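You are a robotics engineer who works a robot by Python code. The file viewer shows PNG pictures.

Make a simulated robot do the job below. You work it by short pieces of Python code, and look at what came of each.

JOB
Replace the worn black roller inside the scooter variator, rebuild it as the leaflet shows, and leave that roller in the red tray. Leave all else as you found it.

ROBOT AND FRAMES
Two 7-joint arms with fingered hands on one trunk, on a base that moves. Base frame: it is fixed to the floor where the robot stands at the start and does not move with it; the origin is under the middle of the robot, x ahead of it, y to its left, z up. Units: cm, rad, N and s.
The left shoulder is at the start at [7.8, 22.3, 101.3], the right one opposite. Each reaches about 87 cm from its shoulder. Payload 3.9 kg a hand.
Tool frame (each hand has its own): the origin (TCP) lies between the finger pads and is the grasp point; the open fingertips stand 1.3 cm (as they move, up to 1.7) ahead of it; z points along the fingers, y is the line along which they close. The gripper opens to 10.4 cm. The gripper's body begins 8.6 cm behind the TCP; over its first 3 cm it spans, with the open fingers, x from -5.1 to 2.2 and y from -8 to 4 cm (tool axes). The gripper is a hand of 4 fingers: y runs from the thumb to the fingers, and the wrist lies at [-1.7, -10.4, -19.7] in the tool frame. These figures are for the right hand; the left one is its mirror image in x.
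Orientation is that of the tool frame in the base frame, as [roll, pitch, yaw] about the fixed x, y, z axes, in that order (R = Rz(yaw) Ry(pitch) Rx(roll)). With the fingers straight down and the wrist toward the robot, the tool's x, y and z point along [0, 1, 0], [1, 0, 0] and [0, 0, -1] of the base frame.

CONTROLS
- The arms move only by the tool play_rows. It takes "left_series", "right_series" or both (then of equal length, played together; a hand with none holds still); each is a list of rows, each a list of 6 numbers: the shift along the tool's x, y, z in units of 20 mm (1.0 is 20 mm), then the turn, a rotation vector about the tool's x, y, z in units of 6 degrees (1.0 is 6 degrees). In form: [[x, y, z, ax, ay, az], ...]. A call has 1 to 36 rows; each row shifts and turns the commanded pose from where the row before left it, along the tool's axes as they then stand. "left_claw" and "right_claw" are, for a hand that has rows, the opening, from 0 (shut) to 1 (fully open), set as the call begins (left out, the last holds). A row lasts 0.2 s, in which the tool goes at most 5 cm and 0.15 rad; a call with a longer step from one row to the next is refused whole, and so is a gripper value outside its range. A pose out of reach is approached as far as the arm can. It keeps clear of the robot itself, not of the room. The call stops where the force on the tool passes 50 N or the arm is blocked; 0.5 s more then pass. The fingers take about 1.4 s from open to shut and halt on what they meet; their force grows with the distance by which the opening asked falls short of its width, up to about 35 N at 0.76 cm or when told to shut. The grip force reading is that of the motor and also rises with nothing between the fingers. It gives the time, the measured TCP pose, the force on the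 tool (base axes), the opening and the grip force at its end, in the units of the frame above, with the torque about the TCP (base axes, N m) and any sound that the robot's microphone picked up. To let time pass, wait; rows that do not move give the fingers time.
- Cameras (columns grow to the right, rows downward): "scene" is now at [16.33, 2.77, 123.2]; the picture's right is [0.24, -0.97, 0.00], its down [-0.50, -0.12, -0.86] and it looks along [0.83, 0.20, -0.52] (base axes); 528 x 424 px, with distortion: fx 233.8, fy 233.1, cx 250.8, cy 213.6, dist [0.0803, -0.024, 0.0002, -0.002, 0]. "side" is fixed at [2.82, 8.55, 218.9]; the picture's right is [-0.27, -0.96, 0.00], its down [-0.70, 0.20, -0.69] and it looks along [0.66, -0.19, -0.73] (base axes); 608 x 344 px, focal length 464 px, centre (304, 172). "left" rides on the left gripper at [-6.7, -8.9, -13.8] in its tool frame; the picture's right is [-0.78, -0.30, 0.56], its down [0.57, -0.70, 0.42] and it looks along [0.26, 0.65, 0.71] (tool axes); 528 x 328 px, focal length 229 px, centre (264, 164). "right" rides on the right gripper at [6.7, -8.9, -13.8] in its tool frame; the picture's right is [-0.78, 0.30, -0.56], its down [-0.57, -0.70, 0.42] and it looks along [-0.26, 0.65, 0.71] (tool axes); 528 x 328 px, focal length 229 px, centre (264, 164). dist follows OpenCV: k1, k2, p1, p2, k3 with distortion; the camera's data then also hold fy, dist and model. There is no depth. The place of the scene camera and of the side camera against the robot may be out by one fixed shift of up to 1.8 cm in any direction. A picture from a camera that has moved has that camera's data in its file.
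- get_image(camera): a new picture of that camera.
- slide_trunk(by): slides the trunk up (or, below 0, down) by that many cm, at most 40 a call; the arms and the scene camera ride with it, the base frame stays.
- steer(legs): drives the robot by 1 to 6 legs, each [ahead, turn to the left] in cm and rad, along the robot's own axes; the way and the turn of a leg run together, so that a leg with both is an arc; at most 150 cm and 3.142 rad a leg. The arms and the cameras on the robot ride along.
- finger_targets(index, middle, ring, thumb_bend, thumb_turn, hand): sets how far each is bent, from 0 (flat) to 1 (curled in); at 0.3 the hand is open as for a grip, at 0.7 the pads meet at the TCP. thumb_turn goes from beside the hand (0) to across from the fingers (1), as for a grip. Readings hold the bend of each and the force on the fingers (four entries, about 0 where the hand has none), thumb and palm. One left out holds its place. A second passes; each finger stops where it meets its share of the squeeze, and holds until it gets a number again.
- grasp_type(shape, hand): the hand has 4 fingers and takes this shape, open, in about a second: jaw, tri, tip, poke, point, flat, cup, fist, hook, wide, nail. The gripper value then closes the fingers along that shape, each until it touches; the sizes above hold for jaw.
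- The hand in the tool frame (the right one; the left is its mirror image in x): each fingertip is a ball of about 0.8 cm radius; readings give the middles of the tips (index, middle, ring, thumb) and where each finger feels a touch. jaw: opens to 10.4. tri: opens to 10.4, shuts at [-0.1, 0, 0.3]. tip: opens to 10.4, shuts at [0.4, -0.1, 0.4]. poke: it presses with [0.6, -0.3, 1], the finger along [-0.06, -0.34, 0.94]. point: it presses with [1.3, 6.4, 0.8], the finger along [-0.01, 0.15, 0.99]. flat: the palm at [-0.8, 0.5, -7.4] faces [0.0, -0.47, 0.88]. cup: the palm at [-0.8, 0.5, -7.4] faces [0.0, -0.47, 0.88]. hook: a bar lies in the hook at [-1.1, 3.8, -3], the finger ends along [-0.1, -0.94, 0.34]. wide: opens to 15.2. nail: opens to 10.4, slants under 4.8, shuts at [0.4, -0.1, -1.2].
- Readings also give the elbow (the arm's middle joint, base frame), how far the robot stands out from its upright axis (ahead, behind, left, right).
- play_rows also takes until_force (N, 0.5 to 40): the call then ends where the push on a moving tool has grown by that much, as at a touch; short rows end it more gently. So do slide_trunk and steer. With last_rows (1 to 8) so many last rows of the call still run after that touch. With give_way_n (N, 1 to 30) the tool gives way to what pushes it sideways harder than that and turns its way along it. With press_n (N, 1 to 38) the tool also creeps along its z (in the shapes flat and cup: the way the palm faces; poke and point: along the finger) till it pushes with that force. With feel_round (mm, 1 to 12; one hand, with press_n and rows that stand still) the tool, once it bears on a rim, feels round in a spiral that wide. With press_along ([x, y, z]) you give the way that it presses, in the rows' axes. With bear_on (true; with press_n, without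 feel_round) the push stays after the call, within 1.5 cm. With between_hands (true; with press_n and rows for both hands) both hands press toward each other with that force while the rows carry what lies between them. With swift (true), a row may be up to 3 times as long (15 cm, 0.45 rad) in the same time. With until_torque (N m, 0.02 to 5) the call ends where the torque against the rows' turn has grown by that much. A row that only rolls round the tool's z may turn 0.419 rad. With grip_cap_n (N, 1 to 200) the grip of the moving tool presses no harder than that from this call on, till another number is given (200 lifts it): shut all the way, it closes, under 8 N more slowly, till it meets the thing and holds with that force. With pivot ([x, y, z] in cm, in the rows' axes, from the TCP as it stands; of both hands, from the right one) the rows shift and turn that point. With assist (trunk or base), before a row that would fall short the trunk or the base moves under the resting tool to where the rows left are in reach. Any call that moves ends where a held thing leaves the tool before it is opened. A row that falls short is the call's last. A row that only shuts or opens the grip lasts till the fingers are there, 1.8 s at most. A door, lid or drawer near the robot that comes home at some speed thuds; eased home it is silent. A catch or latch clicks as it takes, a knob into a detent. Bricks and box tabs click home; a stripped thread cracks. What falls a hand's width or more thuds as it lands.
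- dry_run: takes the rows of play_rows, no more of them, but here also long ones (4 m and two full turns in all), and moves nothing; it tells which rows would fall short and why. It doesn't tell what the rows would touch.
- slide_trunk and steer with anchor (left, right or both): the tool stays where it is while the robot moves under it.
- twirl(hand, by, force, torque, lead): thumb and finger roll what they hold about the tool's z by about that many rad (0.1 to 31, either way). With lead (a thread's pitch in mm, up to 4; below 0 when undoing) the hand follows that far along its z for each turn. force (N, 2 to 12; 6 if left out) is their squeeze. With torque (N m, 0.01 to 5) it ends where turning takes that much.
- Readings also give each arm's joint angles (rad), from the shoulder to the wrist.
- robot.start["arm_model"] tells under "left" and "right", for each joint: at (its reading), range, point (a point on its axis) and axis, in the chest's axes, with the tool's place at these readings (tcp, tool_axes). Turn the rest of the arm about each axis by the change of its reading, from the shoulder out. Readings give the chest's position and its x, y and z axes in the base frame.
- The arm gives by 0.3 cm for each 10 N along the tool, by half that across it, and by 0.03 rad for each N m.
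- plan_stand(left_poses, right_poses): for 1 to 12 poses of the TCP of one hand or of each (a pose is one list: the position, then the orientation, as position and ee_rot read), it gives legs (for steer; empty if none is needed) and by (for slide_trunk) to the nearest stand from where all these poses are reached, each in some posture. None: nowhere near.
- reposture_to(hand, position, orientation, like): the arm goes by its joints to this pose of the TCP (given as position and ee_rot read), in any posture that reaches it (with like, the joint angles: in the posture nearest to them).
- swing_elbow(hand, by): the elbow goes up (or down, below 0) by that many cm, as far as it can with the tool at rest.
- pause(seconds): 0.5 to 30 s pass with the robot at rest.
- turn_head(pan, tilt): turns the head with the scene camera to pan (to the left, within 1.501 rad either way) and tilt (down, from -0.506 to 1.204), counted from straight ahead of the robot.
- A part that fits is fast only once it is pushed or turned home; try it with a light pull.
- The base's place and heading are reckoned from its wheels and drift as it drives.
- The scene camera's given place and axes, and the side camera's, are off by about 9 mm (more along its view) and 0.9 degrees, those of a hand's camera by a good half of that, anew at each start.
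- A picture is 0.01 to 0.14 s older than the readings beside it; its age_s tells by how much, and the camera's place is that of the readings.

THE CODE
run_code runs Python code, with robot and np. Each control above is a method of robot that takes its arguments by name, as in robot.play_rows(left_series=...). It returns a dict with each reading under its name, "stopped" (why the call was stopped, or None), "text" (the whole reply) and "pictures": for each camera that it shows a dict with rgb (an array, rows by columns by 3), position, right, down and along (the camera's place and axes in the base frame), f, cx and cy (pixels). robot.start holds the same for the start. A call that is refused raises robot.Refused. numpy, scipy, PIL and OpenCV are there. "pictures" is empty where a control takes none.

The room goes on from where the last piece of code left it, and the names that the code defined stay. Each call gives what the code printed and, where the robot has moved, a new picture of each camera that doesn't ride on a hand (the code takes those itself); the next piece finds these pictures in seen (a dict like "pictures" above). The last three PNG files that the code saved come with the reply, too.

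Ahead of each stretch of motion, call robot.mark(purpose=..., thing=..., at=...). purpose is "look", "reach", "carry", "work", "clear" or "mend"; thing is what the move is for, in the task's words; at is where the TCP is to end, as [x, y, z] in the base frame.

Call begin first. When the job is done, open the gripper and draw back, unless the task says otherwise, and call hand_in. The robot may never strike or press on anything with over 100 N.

Request:
begin()

```text
The code runs in /workdir/runs/start0.
time: 0.0
left_position: [48.03, 37.03, 100.89]
left_ee_rot: [3.141, 0.0, 1.571]
left_contact_force: [0.0, -0.4, 0.1]
left_moment: [-0.03, 0.0, -0.01]
left_grip_width: 10.36
left_grasp_force: 0.2
left_shape: jaw
left_bend: [0.3, 0.3, 0.3, 0.3, 0.98]
left_finger forces: [0.0, 0.1, 0.0, 0.0, 0.0, 0.0]
left_fingertips: [[-1.16, 5.92, 0.34], [1.11, 6.01, 0.35], [3.46, 5.99, 0.01], [0.02, -5.94, 0.08]]
left_joint angles: [0.412, 1.154, 0.36, 2.204, 1.236, -1.895, 0.557]
left_elbow: [17.82, 48.39, 93.04]
right_position: [49.83, -7.58, 108.15]
right_ee_rot: [3.141, 0.001, 1.57]
right_contact_force: [-0.4, -0.1, -0.6]
right_moment: [0.02, 0.0, 0.0]
right_grip_width: 10.34
right_grasp_force: 0.0
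right_shape: jaw
right_bend: [0.3, 0.3, 0.3, 0.3, 0.98]
right_finger forces: [0.1, 0.0, 0.1, 0.0, 0.1, 0.1]
right_fingertips: [[1.13, 5.86, 0.34], [-1.18, 6.03, 0.42], [-3.51, 5.82, 0.01], [0.08, -5.93, 0.03]]
right_joint angles: [1.663, 1.094, -0.803, 1.752, -1.742, 1.782, -2.169]
right_elbow: [30.51, -39.05, 112.9]
trunk travel left (down, up): [-46.5, 47.5]
robot x, y, heading: [-0.33, -0.02, -0.003]
stands out: [57.7, 23.5, 56.2, 46.2]
chest position: [0.05, 0.06, 101.15]
chest axes: [[1.0, 0.0, -0.0002], [0.0, 1.0, -0.0001], [0.0002, 0.0001, 1.0]]
head pan, tilt: [0.239, 0.543]
at 0 s; pictures: scene, side
```

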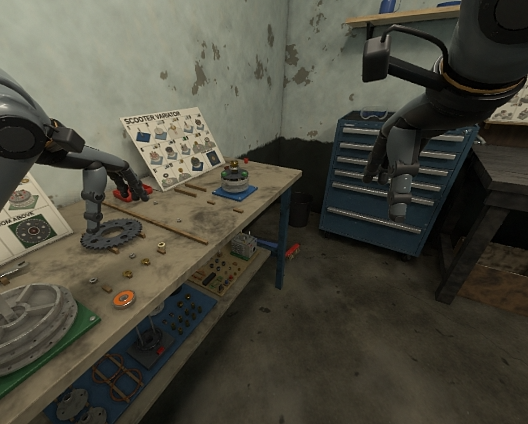

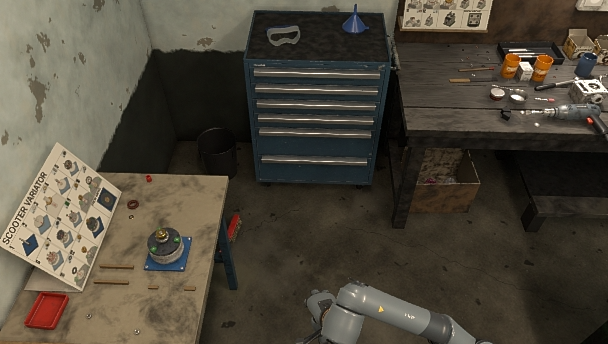

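```python
from PIL import Image
import cv2
print(robot.start.keys())
print(robot.start['arm_model'])
P=robot.start['pictures']
for k,v in P.items(): print(k,{a:b for a,b in v.items() if a!='rgb'})
def save(img,name,box=None,s=3):
    im=Image.fromarray(img)
    if box: im=im.crop(box)
    im=im.resize((int(im.width*s),int(im.height*s)),Image.LANCZOS); im.save(name)
save(P['scene']['rgb'],'a.png',(100,90,310,260),6)
save(P['side']['rgb'],'b.png',(0,130,250,344),5)
```

```text
dict_keys(['stopped', 'text', 'time', 'left_position', 'left_ee_rot', 'left_contact_force', 'left_moment', 'left_grip_width', 'left_grasp_force', 'left_shape', 'left_bend', 'left_finger forces', 'left_fingertips', 'left_joint angles', 'left_elbow', 'right_position', 'right_ee_rot', 'right_contact_force', 'right_moment', 'right_grip_width', 'right_grasp_force', 'right_shape', 'right_bend', 'right_finger forces', 'right_fingertips', 'right_joint angles', 'right_elbow', 'trunk travel left (down, up)', 'robot x, y, heading', 'stands out', 'chest position', 'chest axes', 'head pan, tilt', 'pictures', 'arm_model'])
{'left': {'at': [0.4112, 1.15279, 0.35971, 2.20522, 1.23569, -1.8963, 0.55693], 'range': [[-1.15192, 2.96706], [-0.40143, 2.56563], [-2.56563, 2.56563], [0.03491, 2.51327], [-2.86234, 2.86234], [-2.00713, 2.00713], [-3.00197, 3.00197]], 'point': [[6.98, 15.35, 0.01], [7.8, 22.25, 0.17], [10.09, 30.03, -2.89], [17.65, 48.32, -8.09], [24.51, 45.08, 0.29], [37.54, 38.7, 19.39], [40.85, 38.7, 15.0]], 'axis': [[0.0, -0.9553, -0.2956], [0.9166, -0.1181, 0.3819], [-0.263, -0.8977, 0.3534], [0.6046, -0.4388, -0.6648], [-0.4498, 0.5008, -0.7396], [-0.4221, -0.8489, -0.3181], [-0.602, 0.0001, 0.7985]], 'slides': [False, False, False, False, False, False, False], 'tcp': [47.98, 37.02, -0.26], 'tool_axes':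 [[0.0001, 1.0, -0.0001], [1.0, -0.0001, 0.0002], [0.0002, -0.0001, -1.0]]}, 'right': {'at': [1.6626, 1.09415, -0.80268, 1.75266, -1.74236, 1.78146, -2.16927], 'range': [[-1.15192, 2.96706], [-0.40143, 2.56563], [-2.56563, 2.56563], [0.03491, 2.51327], [-2.86234, 2.86234], [-2.00713, 2.00713], [-3.00197, 3.00197]], 'point': [[6.98, -15.36, 0.01], [9.03, -21.65, 2.15], [15.08, -27.4, 4.51], [30.54, -38.72, 11.68], [36.25, -31.47, 18.22], [39.45, -9.28, 26.72], [42.76, -9.27, 22.32]], 'axis': [[0.0, -0.9554, 0.2954], [0.0919, -0.2942, -0.9513], [0.6979, -0.6624, 0.2723], [-0.5596, -0.2671, 0.7846], [0.3135, 0.8081, 0.4987], [-0.6604, 0.5629, -0.4971], [0.6018, 0.0007, -0.7987]], 'slides': [False, False, False, False, False, False, False], 'tcp': [49.89, -7.58, 7.06], 'tool_axes': [[-0.0008, 1.0, 0.0002], [1.0, 0.0008, -0.0001], [-0.0001, 0.0002, -1.0]]}}
scene {'position': array([ 16.33,   2.77, 123.2 ]), 'right': array([ 0.2375, -0.9714,  0.    ]), 'down': array([-0.5014, -0.1226, -0.8565]), 'along': array([ 0.832 ,  0.2034, -0.5162]), 'f': 233.8, 'cx': 250.8, 'cy': 213.6, 'fy': 233.1, 'dist': array([ 0.0803, -0.024 ,  0.0002, -0.002 ,  0.    ]), 'model': 'radial', 'age_s': 0.028}
right {'position': array([ 40.89,  -0.94, 122.  ]), 'right': array([ 0.2981, -0.7762,  0.5556]), 'down': array([-0.7014, -0.5729, -0.424 ]), 'along': array([ 0.6475, -0.2633, -0.7152]), 'f': 228.6, 'cx': 264.0, 'cy': 164.0, 'age_s': 0.043}
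left {'position': array([ 39.05,  30.21, 114.66]), 'right': array([-0.2964, -0.7757, -0.5572]), 'down': array([-0.7016,  0.5727, -0.424 ]), 'along': array([ 0.6481,  0.2652, -0.7139]), 'f': 228.6, 'cx': 264.0, 'cy': 164.0, 'age_s': 0.038}
side {'position': array([  2.82,   8.55, 218.9 ]), 'right': array([-0.2719, -0.9623,  0.    ]), 'down': array([-0.699 ,  0.1975, -0.6873]), 'along': array([ 0.6614, -0.1869, -0.7263]), 'f': 463.7, 'cx': 304.0, 'cy': 172.0, 'age_s': 0.018}
at 0 s; pictures: a.png, b.png
```

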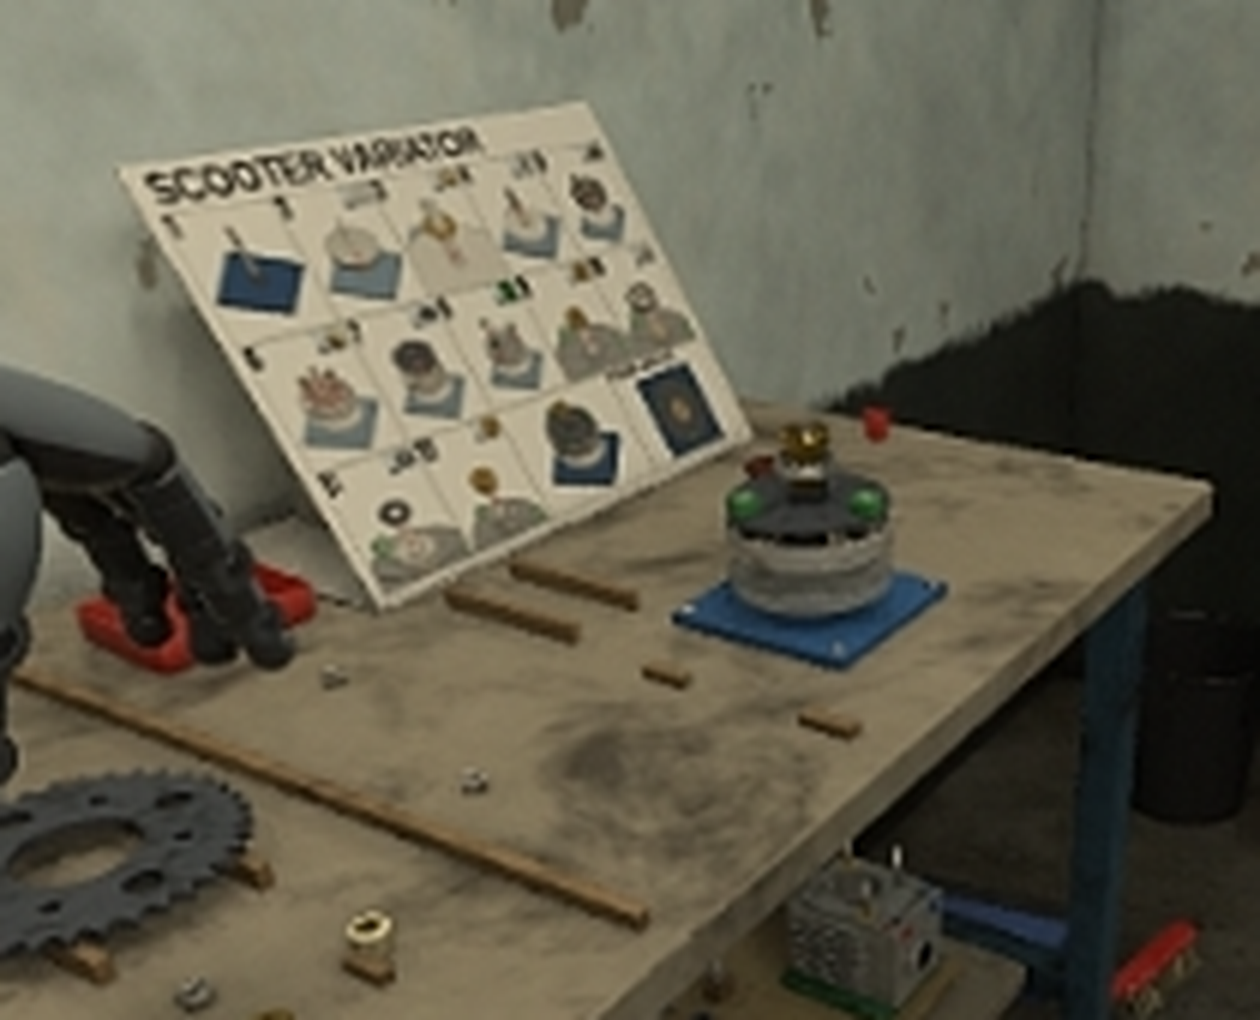

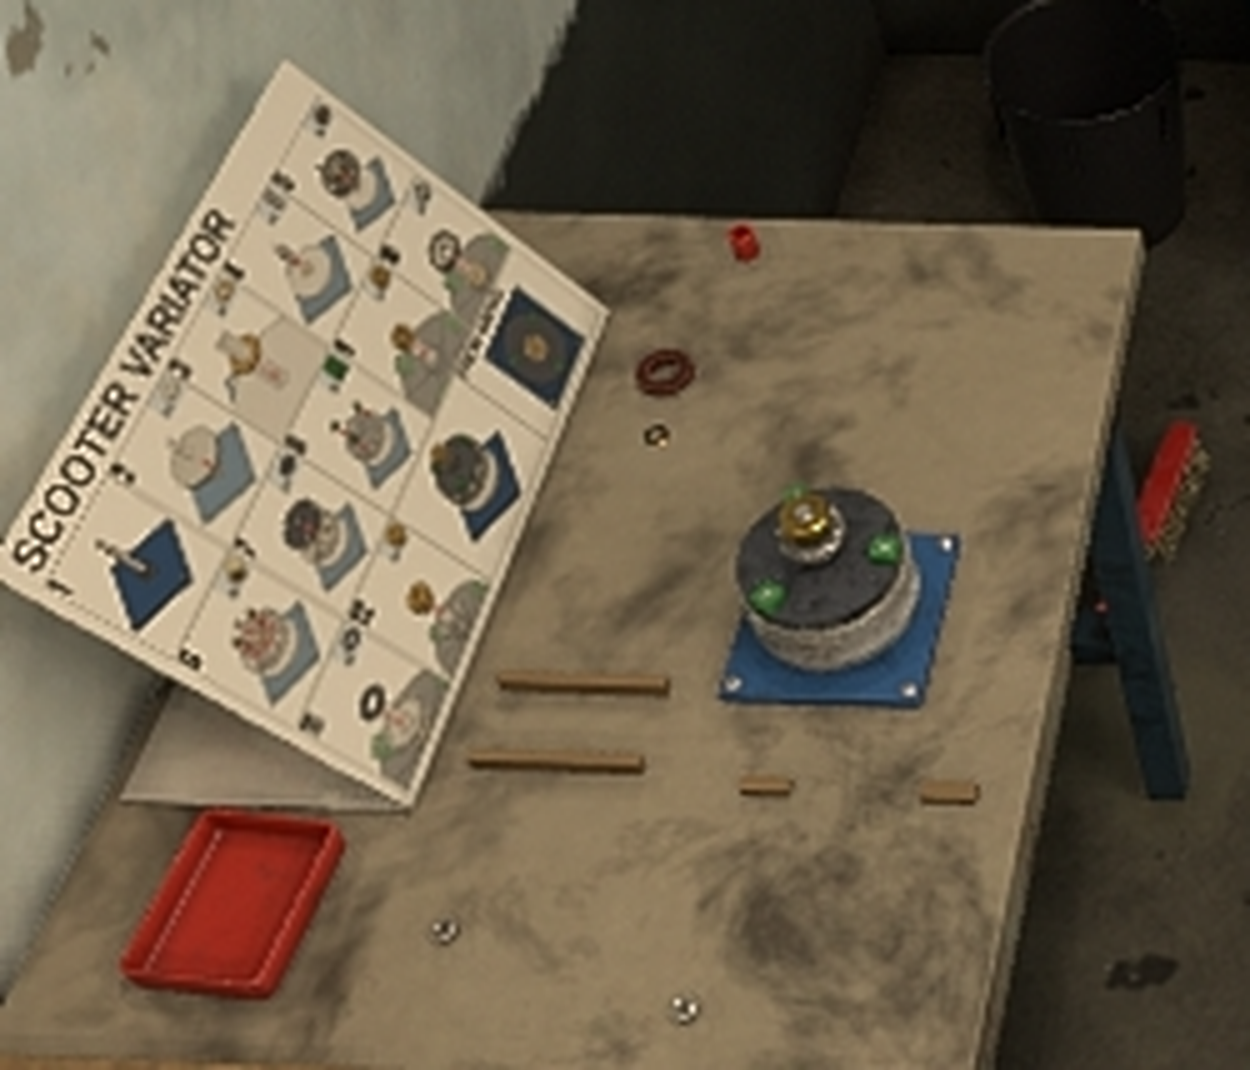

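```python
from scipy.spatial.transform import Rotation as Rot
def ray(c,u,v):
    if 'dist' in c:
        K=np.array([[c['f'],0,c['cx']],[0,c.get('fy',c['f']),c['cy']],[0,0,1]])
        x,y=cv2.undistortPoints(np.array([[[u,v]]],float),K,np.array(c['dist'],float))[0,0]
    else: x,y=(u-c['cx'])/c['f'],(v-c['cy'])/c['f']
    d=np.array(c['along'])+x*np.array(c['right'])+y*np.array(c['down'])
    return np.array(c['position'],float),d/np.linalg.norm(d)
def onz(c,u,v,z):
    o,d=ray(c,u,v); return o+d*(z-o[2])/d[2]
def tri(*obs):
    A=np.zeros((3,3));b=np.zeros(3);rs=[]
    for c,u,v in obs:
        o,d=ray(c,u,v);M=np.eye(3)-np.outer(d,d);A+=M;b+=M@o;rs.append((o,M))
    p=np.linalg.solve(A,b)
    return p,[round(float(np.linalg.norm(M@(p-o))),2) for o,M in rs]
def proj(c,p):
    p=np.atleast_2d(np.array(p,float))-c['position']
    z=p@c['along'];x=p@c['right']/z;y=p@c['down']/z
    if 'dist' in c:
        k1,k2,p1,p2,k3=c['dist'];r2=x*x+y*y;g=1+k1*r2+k2*r2**2+k3*r2**3
        x,y=x*g+2*p1*x*y+p2*(r2+2*x*x),y*g+p1*(r2+2*y*y)+2*p2*x*y
    return np.c_[c['cx']+c['f']*x,c['cy']+c.get('fy',c['f'])*y]
np.set_printoptions(precision=2,suppress=True,linewidth=150)
S=P['scene'];D=P['side']
def A_(u,v): return (S,100+u/6-.5,90+v/6-.5)
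def B_(u,v): return (D,u/5-.5,130+v/5-.5)
for n,a,b in [('nut',(806,435),(806,515)),('corner',(1212,484),(1142,232)),('red',(877,424),(744,243)),('plate fl',(673,617),(720,695)),('plate fr',(848,662),(920,705)),('plate br',(946,588),(958,537)),('leaf bl',(381,608),(410,810)),('leaf br',(752,438),(610,313)),('leaf tr',(584,101),(287,60)),('sm1',(333,677),(444,931)),('sm2',(474,781),(683,1008)),('blk1',(666,673),(765,785)),('blk2',(828,722),(949,793))]:
    print(n,tri(A_(*a),B_(*b)))
save(P['left']['rgb'],'a.png',None,2.5)
save(P['right']['rgb'],'b.png',None,2.5)
save(P['scene']['rgb'],'c.png',None,2.5)
```

```text
nut (array([103.89,  30.39,  92.41]), [0.78, 0.78])
corner (array([136.14,   4.07,  79.4 ]), [0.72, 0.72])
red (array([142.38,  35.58,  80.47]), [0.97, 0.97])
plate fl (array([99.86, 39.29, 79.86]), [0.93, 0.93])
plate fr (array([95.53, 25.72, 80.03]), [0.47, 0.47])
plate br (array([109.15,  21.88,  79.73]), [0.66, 0.66])
leaf bl (array([96.  , 59.32, 80.14]), [1.05, 1.05])
leaf br (array([138.15,  46.46,  79.67]), [1.15, 1.15])
leaf tr (array([141.62,  60.92, 107.31]), [1.35, 1.35])
sm1 (array([86.47, 56.9 , 79.97]), [1.09, 1.09])
sm2 (array([77.39, 42.4 , 79.72]), [0.93, 0.93])
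blk1 (array([91.97, 36.66, 79.82]), [0.9, 0.9])
blk2 (array([88.31, 24.76, 79.69]), [0.68, 0.68])
at 0 s; pictures: a.png, b.png, c.png
```

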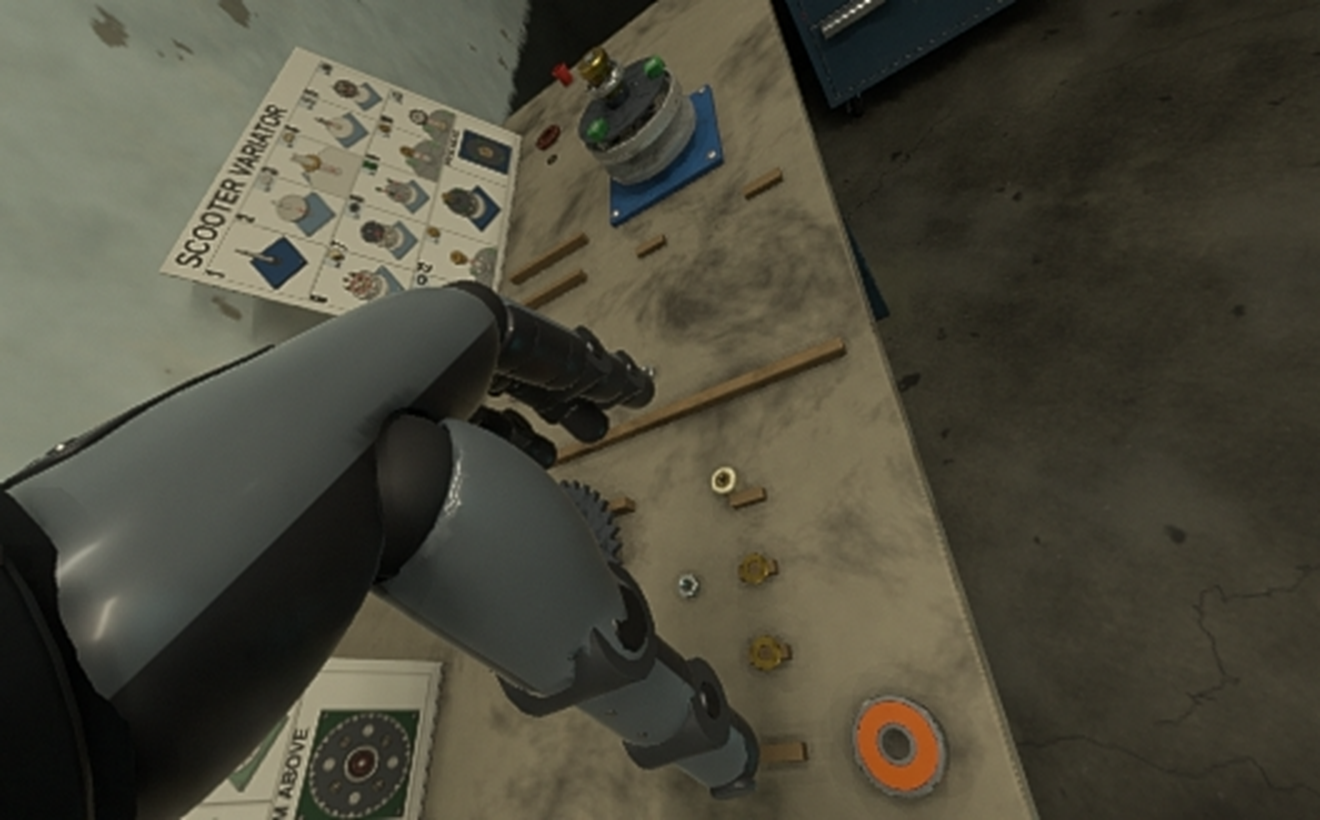

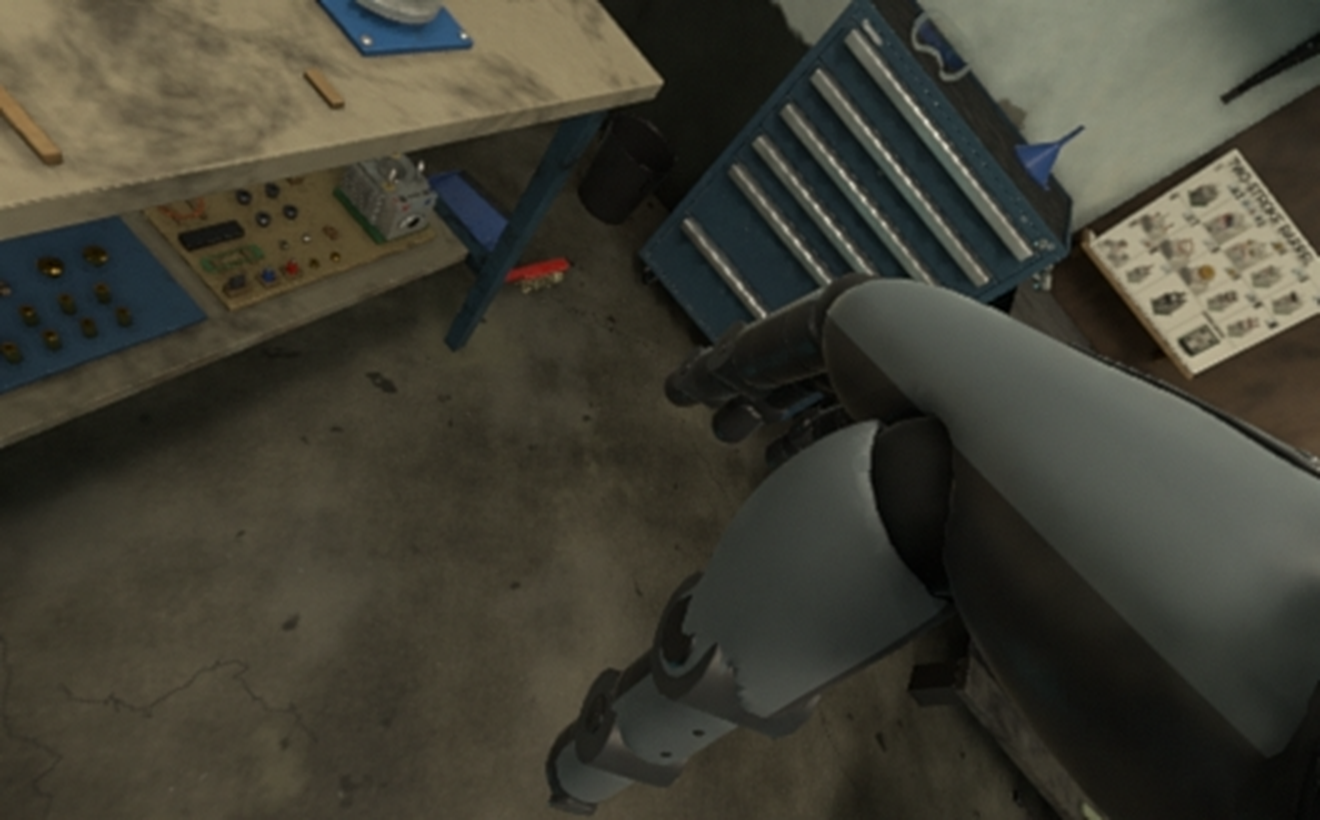

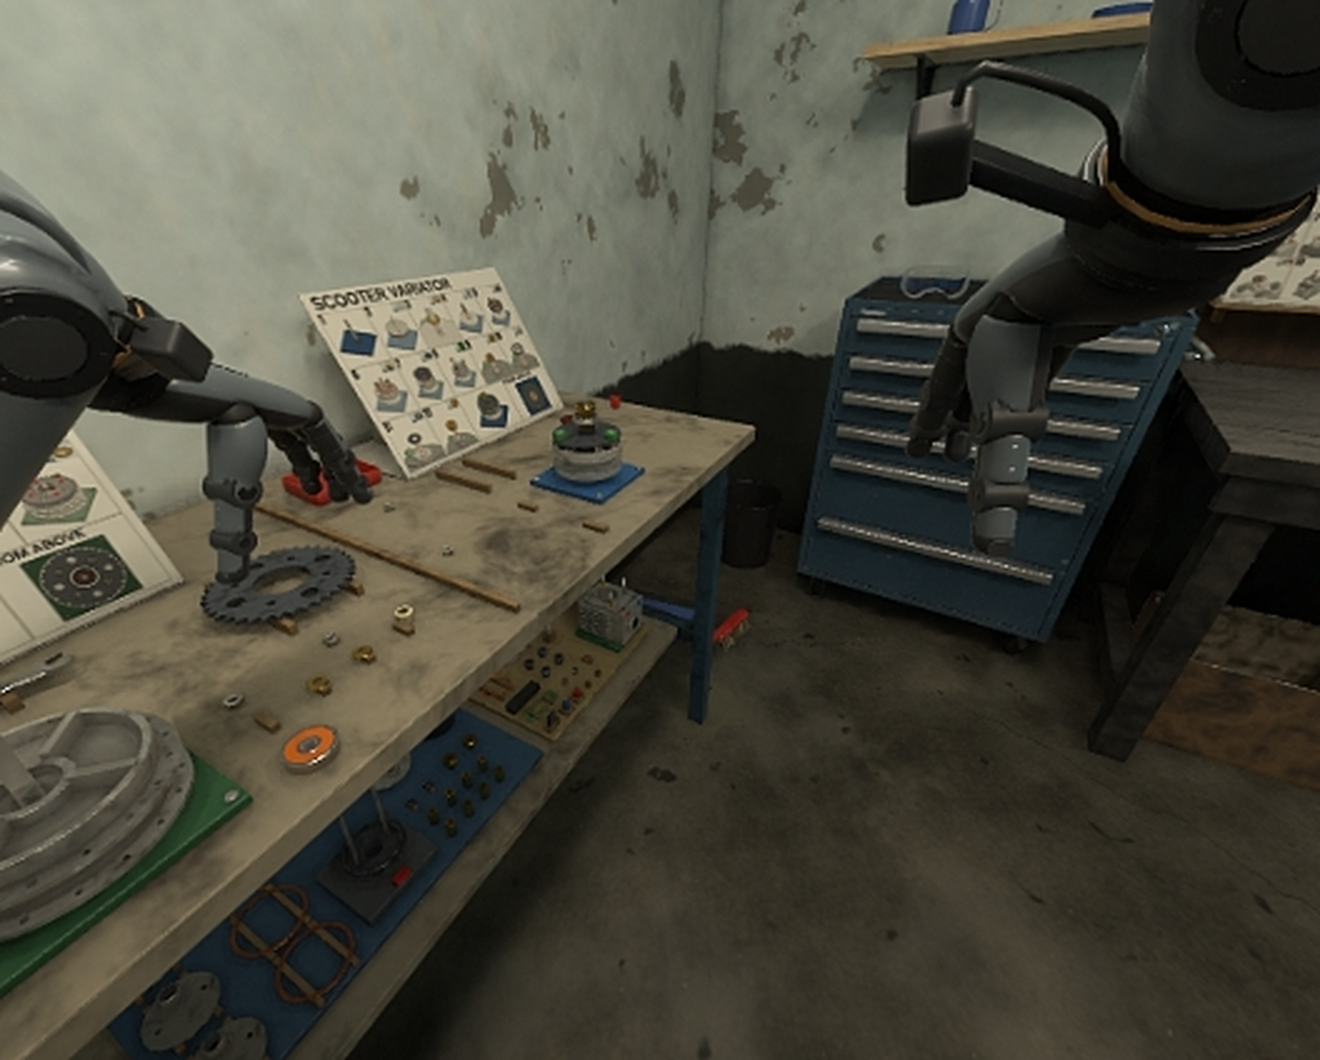

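```python
th=-0.29
U=np.array([np.cos(th),np.sin(th),0]);N=np.array([-np.sin(th),np.cos(th),0])
def bn(p): return np.array([p@U,p@N,p[2]])
for n,b,z in [('tray',(232,903),80.5),('ring',(665,372),80),('small',(656,435),80.5),('red',(744,243),80.5),('s1a',(500,682),80.3),('s1b',(668,686),80.3),('s2a',(470,761),80.3),('s2b',(643,764),80.3),('blk1',(765,785),80),('blk2',(949,793),80),('sm1',(444,931),80),('sm2',(683,1008),80),('corner',(1142,232),79.5),('edge',(975,1068),79.5),('nut',(806,515),92.4),('leafbl',(410,810),79.7),('leafbr',(610,313),79.7),('leaftr',(287,60),107.3)]:
    c,u,v=B_(*b);p=onz(c,u,v,z);print(n,p,bn(p))
AM=robot.start['arm_model']
def fk(hand,q,pts=False):
    m=AM[hand];R=np.eye(3);t=np.zeros(3);ps=[]
    for a,p,q0,qq in zip(m['axis'],m['point'],m['at'],q):
        a=np.array(a)/np.linalg.norm(a);p=np.array(p);ps.append(R@p+t)
        Rj=Rot.from_rotvec(a*(qq-q0)).as_matrix()
        t=t+R@(p-Rj@p);R=R@Rj
    T=R@np.array(m['tcp'])+t;RR=R@np.array(m['tool_axes']).T
    return (T,RR,np.array(ps)) if pts else (T,RR)
print(fk('left',robot.start['left_joint angles']))
print(robot.plan_stand(left_poses=[[104,30.4,85,3.141,0,1.571+1.28],[84,68,83,3.141,0,1.571+1.28]],right_poses=[[104,30.4,85,3.141,0,1.571+1.28],[124,42,81,3.141,0,1.571+1.28]])['text'])
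```

```text
tray [92.69 69.14 80.5 ] [69.05 92.75 80.5 ]
ring [131.    41.34  80.  ] [113.71  77.07  80.  ]
small [124.39  42.04  80.5 ] [107.18  75.85  80.5 ]
red [142.76  34.68  80.5 ] [126.88  74.05  80.5 ]
s1a [105.27  52.99  80.3 ] [85.73 80.88 80.3 ]
s1b [101.79  41.83  80.3 ] [85.58 69.19 80.3 ]
s2a [99.41 54.81 80.3 ] [79.59 80.94 80.3 ]
s2b [96.01 43.62 80.3 ] [79.53 69.25 80.3 ]
blk1 [92.36 35.88 80.  ] [78.25 60.79 80.  ]
blk2 [88.42 24.1  80.  ] [77.84 48.38 80.  ]
sm1 [87.3  56.16 80.  ] [67.59 78.78 80.  ]
sm2 [77.89 41.65 80.  ] [62.73 62.19 80.  ]
corner [136.14   3.35  79.5 ] [129.5   42.14  79.5 ]
edge [69.35 24.66 79.5 ] [59.41 43.46 79.5 ]
nut [104.24  29.67  92.4 ] [91.41 58.24 92.4 ]
leafbl [97.08 58.74 79.7 ] [76.22 84.05 79.7 ]
leafbr [138.71  45.44  79.7 ] [119.92  83.21  79.7 ]
leaftr [142.47  59.82 107.3 ] [119.41  98.06 107.3 ]
(array([48.01, 37.04, -0.2 ]), array([[-0.,  1.,  0.],
       [ 1.,  0., -0.],
       [-0.,  0., -1.]]))
legs: [[0.0, 0.218], [69.15, 0.0], [0.0, 0.305]]
by: 10.0
at 0 s; pictures: scene, side
```

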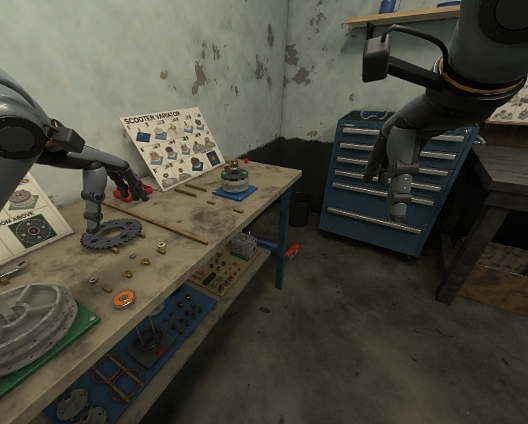

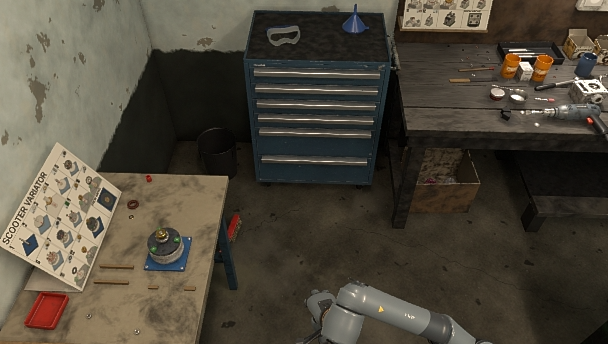

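```python
from scipy.optimize import fsolve, least_squares
def sim(x,y,h,legs):
    for d,t in legs:
        if abs(t)<1e-6: x+=d*np.cos(h);y+=d*np.sin(h)
        else:
            r=d/t;x+=r*(np.sin(h+t)-np.sin(h));y-=r*(np.cos(h+t)-np.cos(h));h+=t
    return x,y,h
def mk(v): return [[18,v[0]],[v[1],0],[52,np.pi/2-0.287-v[0]]]
v=fsolve(lambda v:np.array(sim(-.3,-.1,0.287,mk(v))[:2])-[90.5,3],[-.7,40])
legs=[[float(a),float(b)] for a,b in mk(v)];print(legs)
robot.mark(purpose='reach',thing='scooter variator',at=[104,30,105])
r=robot.steer(legs=legs);print(r['text'])
r=robot.turn_head(pan=0.0,tilt=0.85);print(r['head pan, tilt'])
```

```text
[[18.0, -0.7514682770593352], [40.596131841022164, 0.0], [52.0, 2.0352646038542317]]
time: 2.8
left_position: [50.15, 35.39, 100.91]
left_ee_rot: [-3.141, -0.002, 1.537]
left_contact_force: [-0.7, -0.6, 0.6]
left_moment: [-0.02, 0.0, 0.0]
left_grip_width: 10.36
left_grasp_force: 0.1
left_shape: jaw
left_bend: [0.3, 0.3, 0.3, 0.3, 0.98]
left_finger forces: [0.0, 0.0, 0.0, 0.1, 0.0, 0.1]
left_fingertips: [[-1.16, 5.92, 0.34], [1.11, 6.01, 0.35], [3.46, 5.99, 0.01], [0.02, -5.94, 0.08]]
left_joint angles: [0.412, 1.152, 0.36, 2.204, 1.236, -1.895, 0.557]
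left_elbow: [20.26, 47.62, 93.07]
right_position: [50.54, -9.28, 108.27]
right_ee_rot: [3.141, 0.002, 1.538]
right_contact_force: [-0.7, 0.1, 0.2]
right_moment: [0.03, -0.01, 0.01]
right_grip_width: 10.34
right_grasp_force: 0.0
right_shape: jaw
right_bend: [0.3, 0.3, 0.3, 0.3, 0.98]
right_finger forces: [0.0, 0.0, 0.1, 0.1, 0.0, 0.0]
right_fingertips: [[1.13, 5.86, 0.34], [-1.18, 6.03, 0.42], [-3.51, 5.82, 0.01], [0.08, -5.93, 0.03]]
right_joint angles: [1.663, 1.094, -0.803, 1.752, -1.742, 1.782, -2.169]
right_elbow: [30.21, -39.52, 112.92]
trunk travel left (down, up): [-46.5, 47.5]
robot x, y, heading: [0.98, -0.1, -0.034]
stands out: [57.7, 23.5, 56.2, 46.2]
chest position: [0.87, -0.09, 101.17]
chest axes: [[0.9994, -0.0334, -0.0002], [0.0334, 0.9994, -0.0001], [0.0002, 0.0001, 1.0]]
head pan, tilt: [0.239, 0.543]
stops so far: 1
stopped in leg 1: the robot was blocked (the scanner: something stands in an arm's way); the commanded pose is now the measured one
[0.0, 0.85]
at 4 s; pictures: scene, side
```

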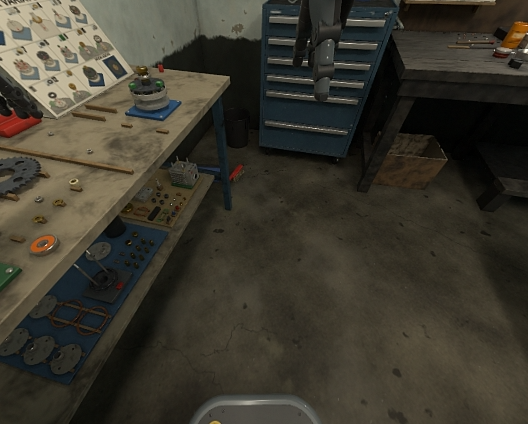

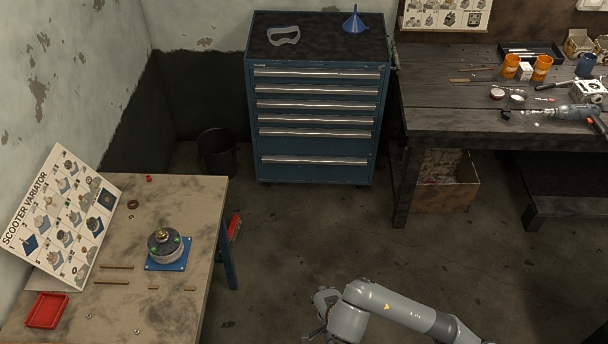

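```python
c=seen['scene'];print(c['position'])
for z in (15,25,35): print(onz(c,255,395,z),onz(c,190,423,z))
print('hub',onz(S,10,318,84),onz(S,0,300,90),onz(S,93,318,80.5), onz(S,0,395,80.5))
g=robot.get_image(camera='left');save(g['pictures']['left']['rgb'],'a.png',None,2)
```

```text
[ 15.72  -0.5  119.88]
[23.87 -2.33 15.  ] [17.82 19.06 15.  ]
[23.1  -2.15 25.  ] [17.62 17.19 25.  ]
[22.32 -1.98 35.  ] [17.42 15.33 35.  ]
hub [33.83 51.53 84.  ] [33.4  49.16 90.  ] [38.7  40.37 80.5 ] [24.98 43.45 80.5 ]
at 4 s; pictures: a.png
```

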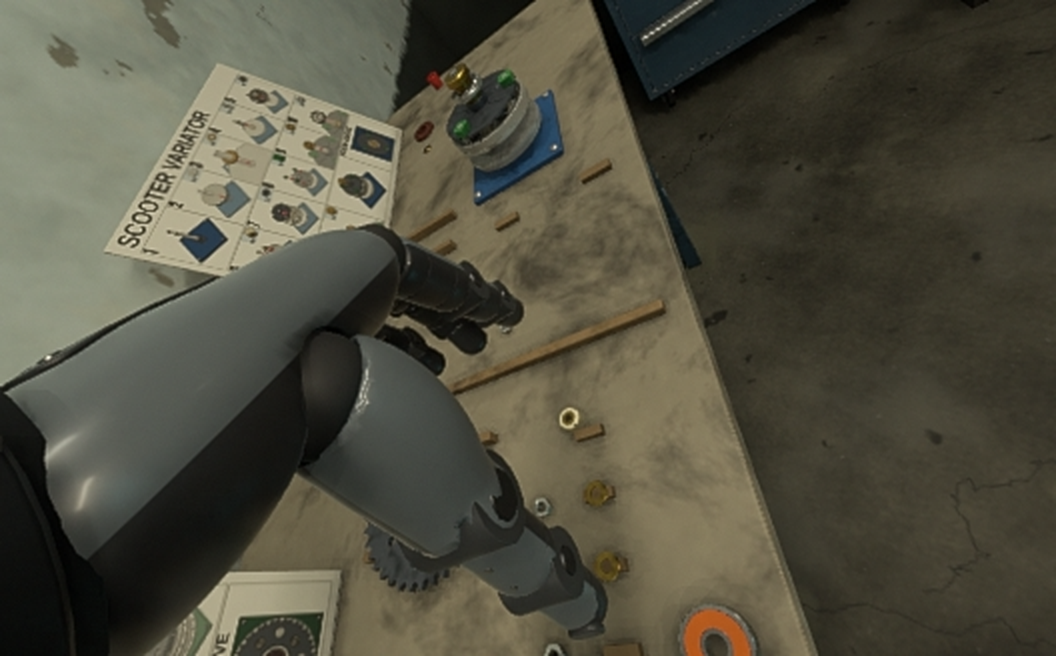

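```python
robot.mark(purpose='mend',thing='scooter variator',at=[50,35,113])
r=robot.slide_trunk(by=12);print(r['stopped'],r['left_elbow'])
x,y,h=r['robot x, y, heading'];p=bn(np.array([x,y,0]));h0=h-th
def mk(v): return [[18,v[0]],[v[1],0],[50,np.pi/2-h0-v[0]],[7,0]]
v=fsolve(lambda v:np.array(sim(p[0],p[1],h0,mk(v))[:2])-[90.5,12.5],[-.7,40])
legs=[[float(a),float(b)] for a,b in mk(v)];print(legs)
robot.mark(purpose='reach',thing='scooter variator',at=[104,30,113])
r=robot.steer(legs=legs);print(r['text'])
```

```text
None [20.05, 47.77, 105.52]
[[18.0, -0.6737600725130501], [40.025718647981584, 0.0], [50.0, 1.9885563993079467], [7.0, 0.0]]
time: 16.3
left_position: [69.96, 43.94, 112.84]
left_ee_rot: [3.141, 0.001, 2.811]
left_contact_force: [0.2, -0.1, -0.1]
left_moment: [0.04, -0.02, -0.02]
left_grip_width: 10.36
left_grasp_force: 0.1
left_shape: jaw
left_bend: [0.3, 0.3, 0.3, 0.3, 0.98]
left_finger forces: [0.0, 0.0, 0.0, 0.1, 0.0, 0.1]
left_fingertips: [[-1.16, 5.92, 0.34], [1.11, 6.01, 0.35], [3.46, 5.99, 0.01], [0.02, -5.94, 0.08]]
left_joint angles: [0.414, 1.155, 0.36, 2.204, 1.239, -1.897, 0.559]
left_elbow: [49.47, 19.24, 105.04]
right_position: [112.9, 31.28, 120.23]
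right_ee_rot: [-3.139, 0.002, 2.815]
right_contact_force: [0.1, 0.1, 0.2]
right_moment: [0.02, -0.01, 0.0]
right_grip_width: 10.37
right_grasp_force: 0.0
right_shape: jaw
right_bend: [0.3, 0.3, 0.3, 0.3, 0.98]
right_finger forces: [0.0, 0.0, 0.0, 0.1, 0.1, 0.0]
right_fingertips: [[1.13, 5.86, 0.34], [-1.18, 6.03, 0.42], [-3.53, 6.09, 0.05], [0.08, -5.93, 0.03]]
right_joint angles: [1.663, 1.093, -0.803, 1.751, -1.742, 1.784, -2.169]
right_elbow: [135.8, 2.92, 124.81]
trunk travel left (down, up): [-58.4, 35.6]
robot x, y, heading: [89.23, -13.43, 1.241]
stands out: [57.6, 23.5, 56.2, 46.2]
chest position: [89.52, -13.46, 113.25]
chest axes: [[0.323, 0.9464, 0.0006], [-0.9464, 0.323, 0.0003], [0.0001, -0.0007, 1.0]]
head pan, tilt: [0.0, 0.85]
stops so far: 1
cut short: leg 3
at 16 s; pictures: scene, side
```

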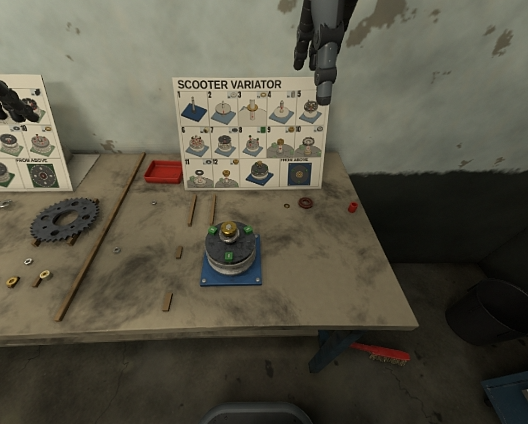

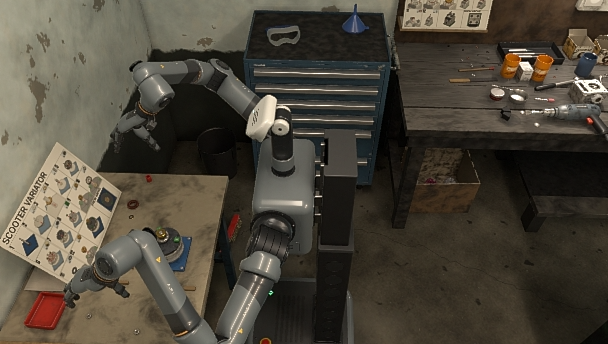

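```python
S1=seen['scene'];print({a:b for a,b in S1.items() if a!='rgb'})
def img(cam): return robot.get_image(camera=cam)['pictures'][cam]
def avg(cam,n=4):
    cs=[img(cam) for i in range(n)];c=dict(cs[-1]);c['rgb']=np.mean([k['rgb'].astype(float) for k in cs],0).round().astype(np.uint8);return c
save(S1['rgb'],'a.png',(165,70,330,200),8)
save(S1['rgb'],'b.png',(100,150,370,325),5)
R1=img('right');L1=img('left')
save(np.vstack([R1['rgb'],L1['rgb']]),'c.png',None,2.3)
```

```text
{'position': array([ 94.3 ,   0.58, 131.86]), 'right': array([ 0.95, -0.32, -0.  ]), 'down': array([-0.24, -0.71, -0.66]), 'along': array([ 0.21,  0.63, -0.75]), 'f': 233.8, 'cx': 250.8, 'cy': 213.6, 'fy': 233.1, 'dist': array([ 0.08, -0.02,  0.  , -0.  ,  0.  ]), 'model': 'radial', 'age_s': 0.043}
at 16 s; pictures: a.png, b.png, c.png
```

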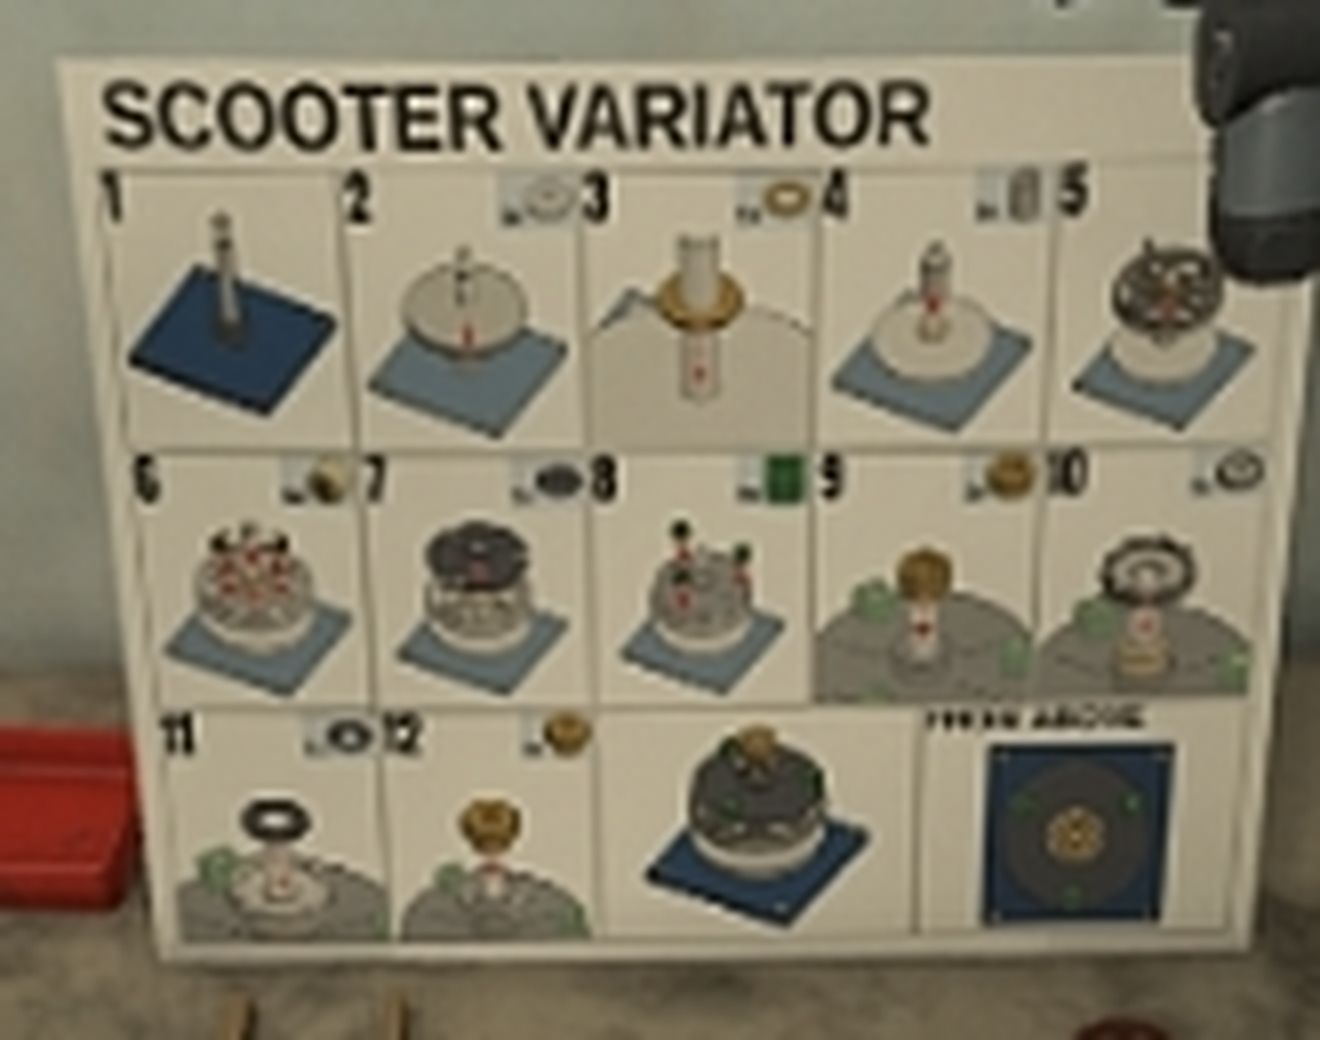

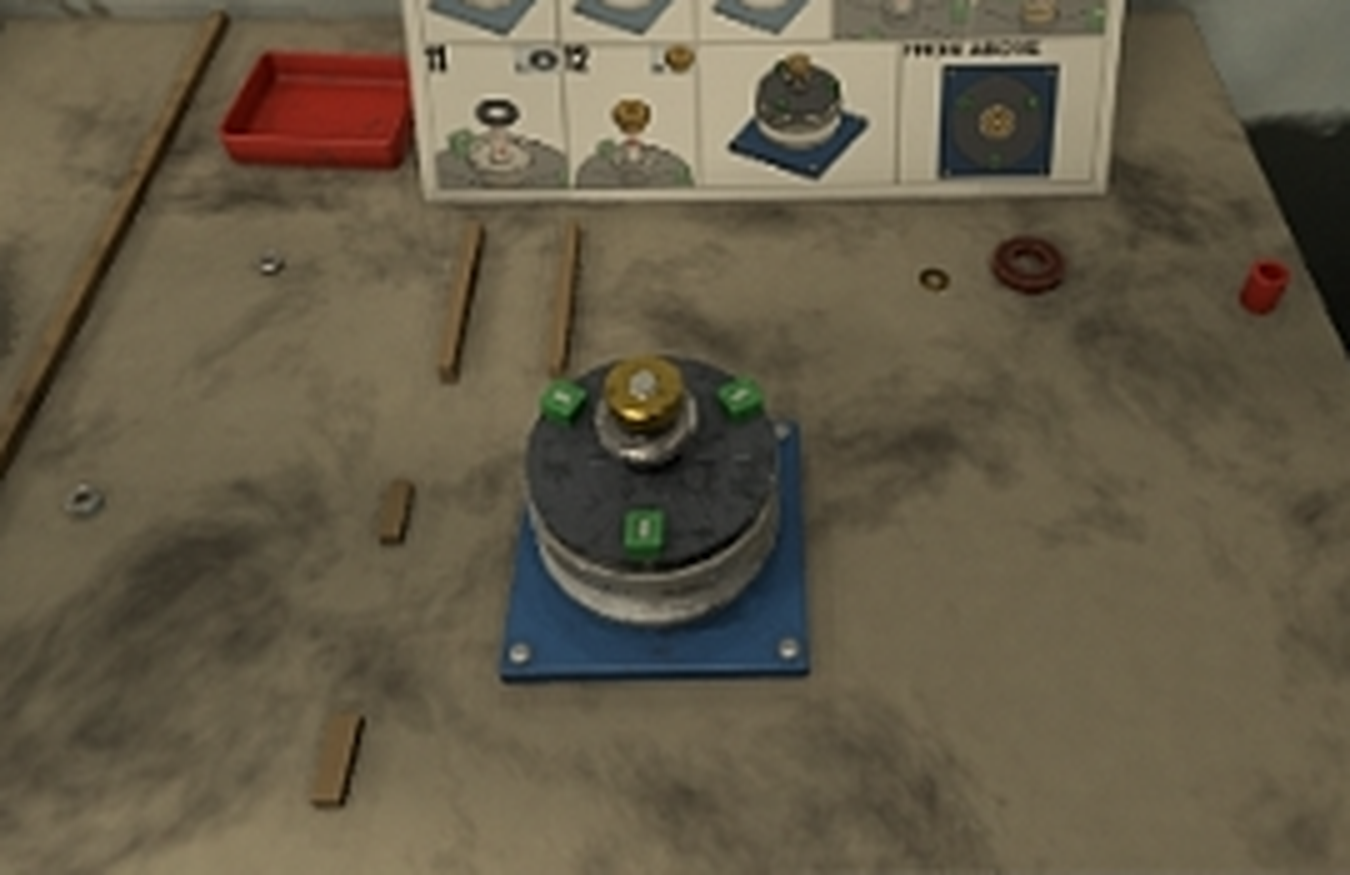

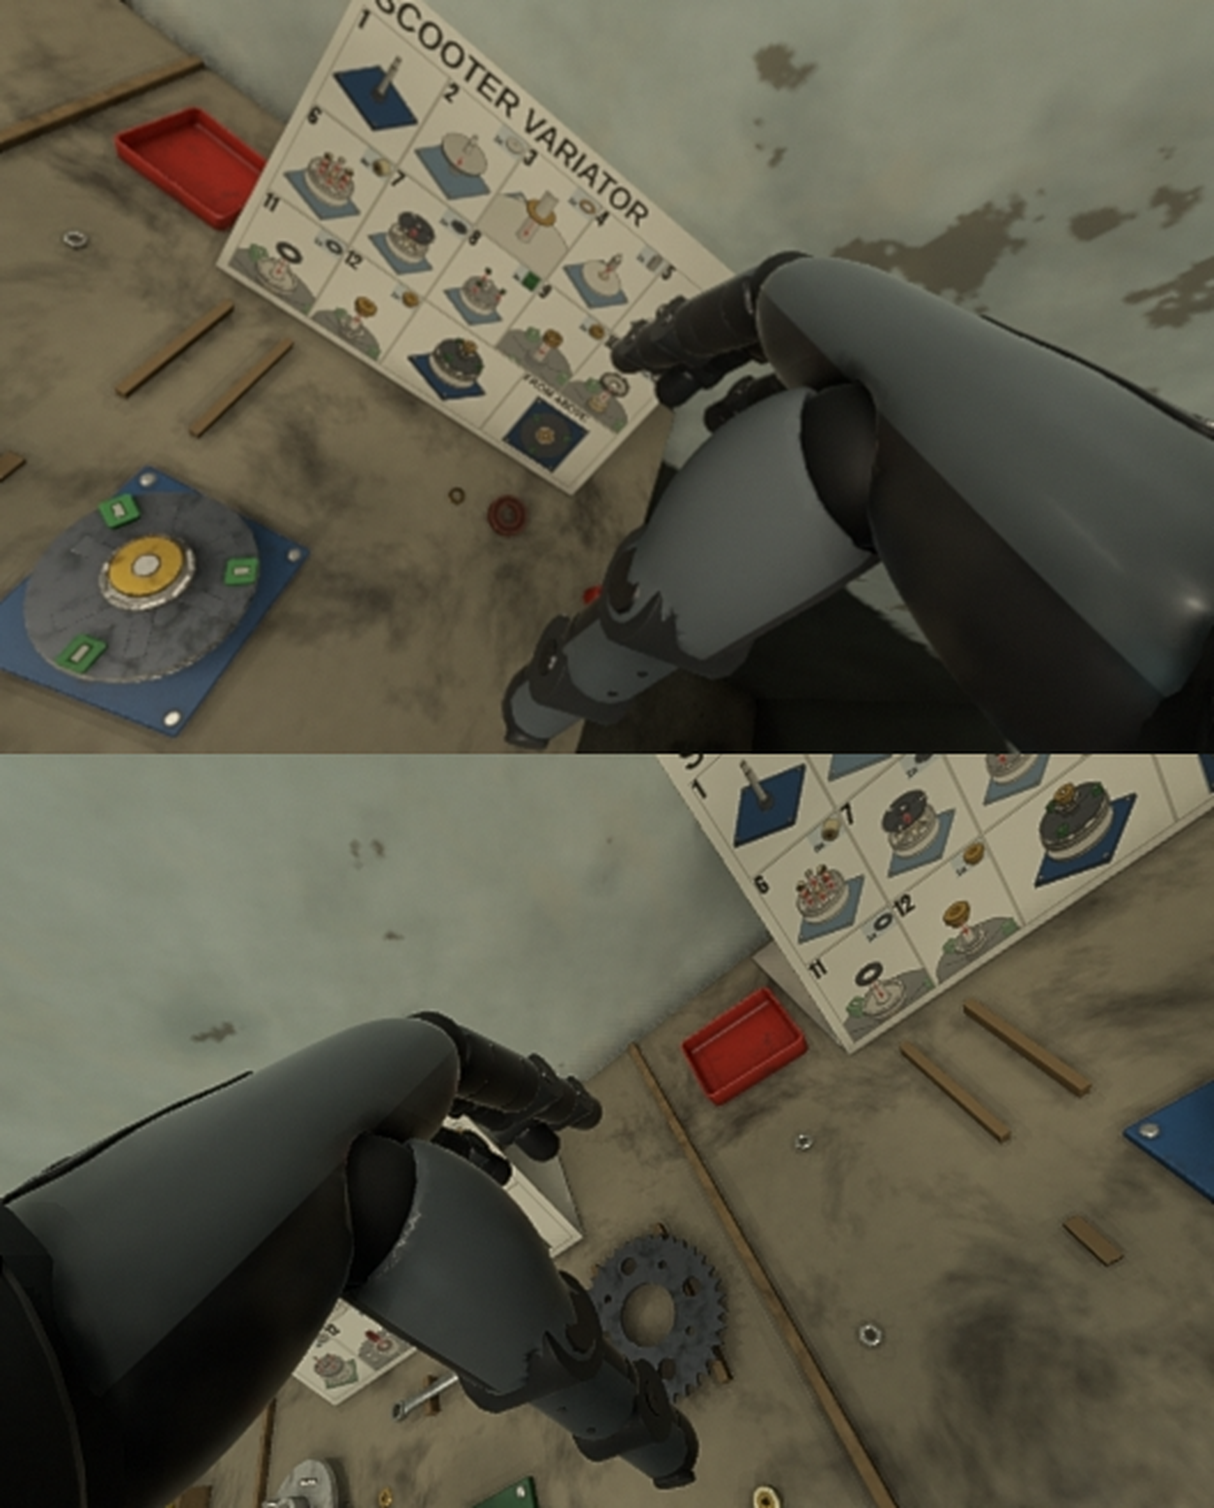

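```python
def crop(c,box,s,interp=Image.LANCZOS):
    a=c['rgb'] if isinstance(c,dict) else c
    im=Image.fromarray(a).crop(box);return im.resize((int(im.width*s),int(im.height*s)),interp)
def sheet(ims,name,cols=None):
    cols=cols or len(ims);rows=(len(ims)+cols-1)//cols
    w=max(i.width for i in ims);h=max(i.height for i in ims)
    o=Image.new('RGB',(w*cols,h*rows))
    for k,i in enumerate(ims): o.paste(i,((k%cols)*w,(k//cols)*h))
    o.save(name)
S1=avg('scene',6);L1=avg('left',6);R1=avg('right',6)
sheet([crop(S1,(0,240,70,310),9),crop(P['left'],(260,170,330,240),9),crop(P['scene'],(125,215,195,285),9),crop(L1,(320,10,390,80),9)],'a.png',2)
sheet([crop(L1,(290,0,528,140),6)],'b.png')
sheet([crop(R1,(90,0,300,220),6)],'c.png')
print(np.abs(img('scene')['rgb'].astype(int)-img('scene')['rgb']).mean())
```

```text
0.8098868996569468
at 16 s; pictures: a.png, b.png, c.png
```

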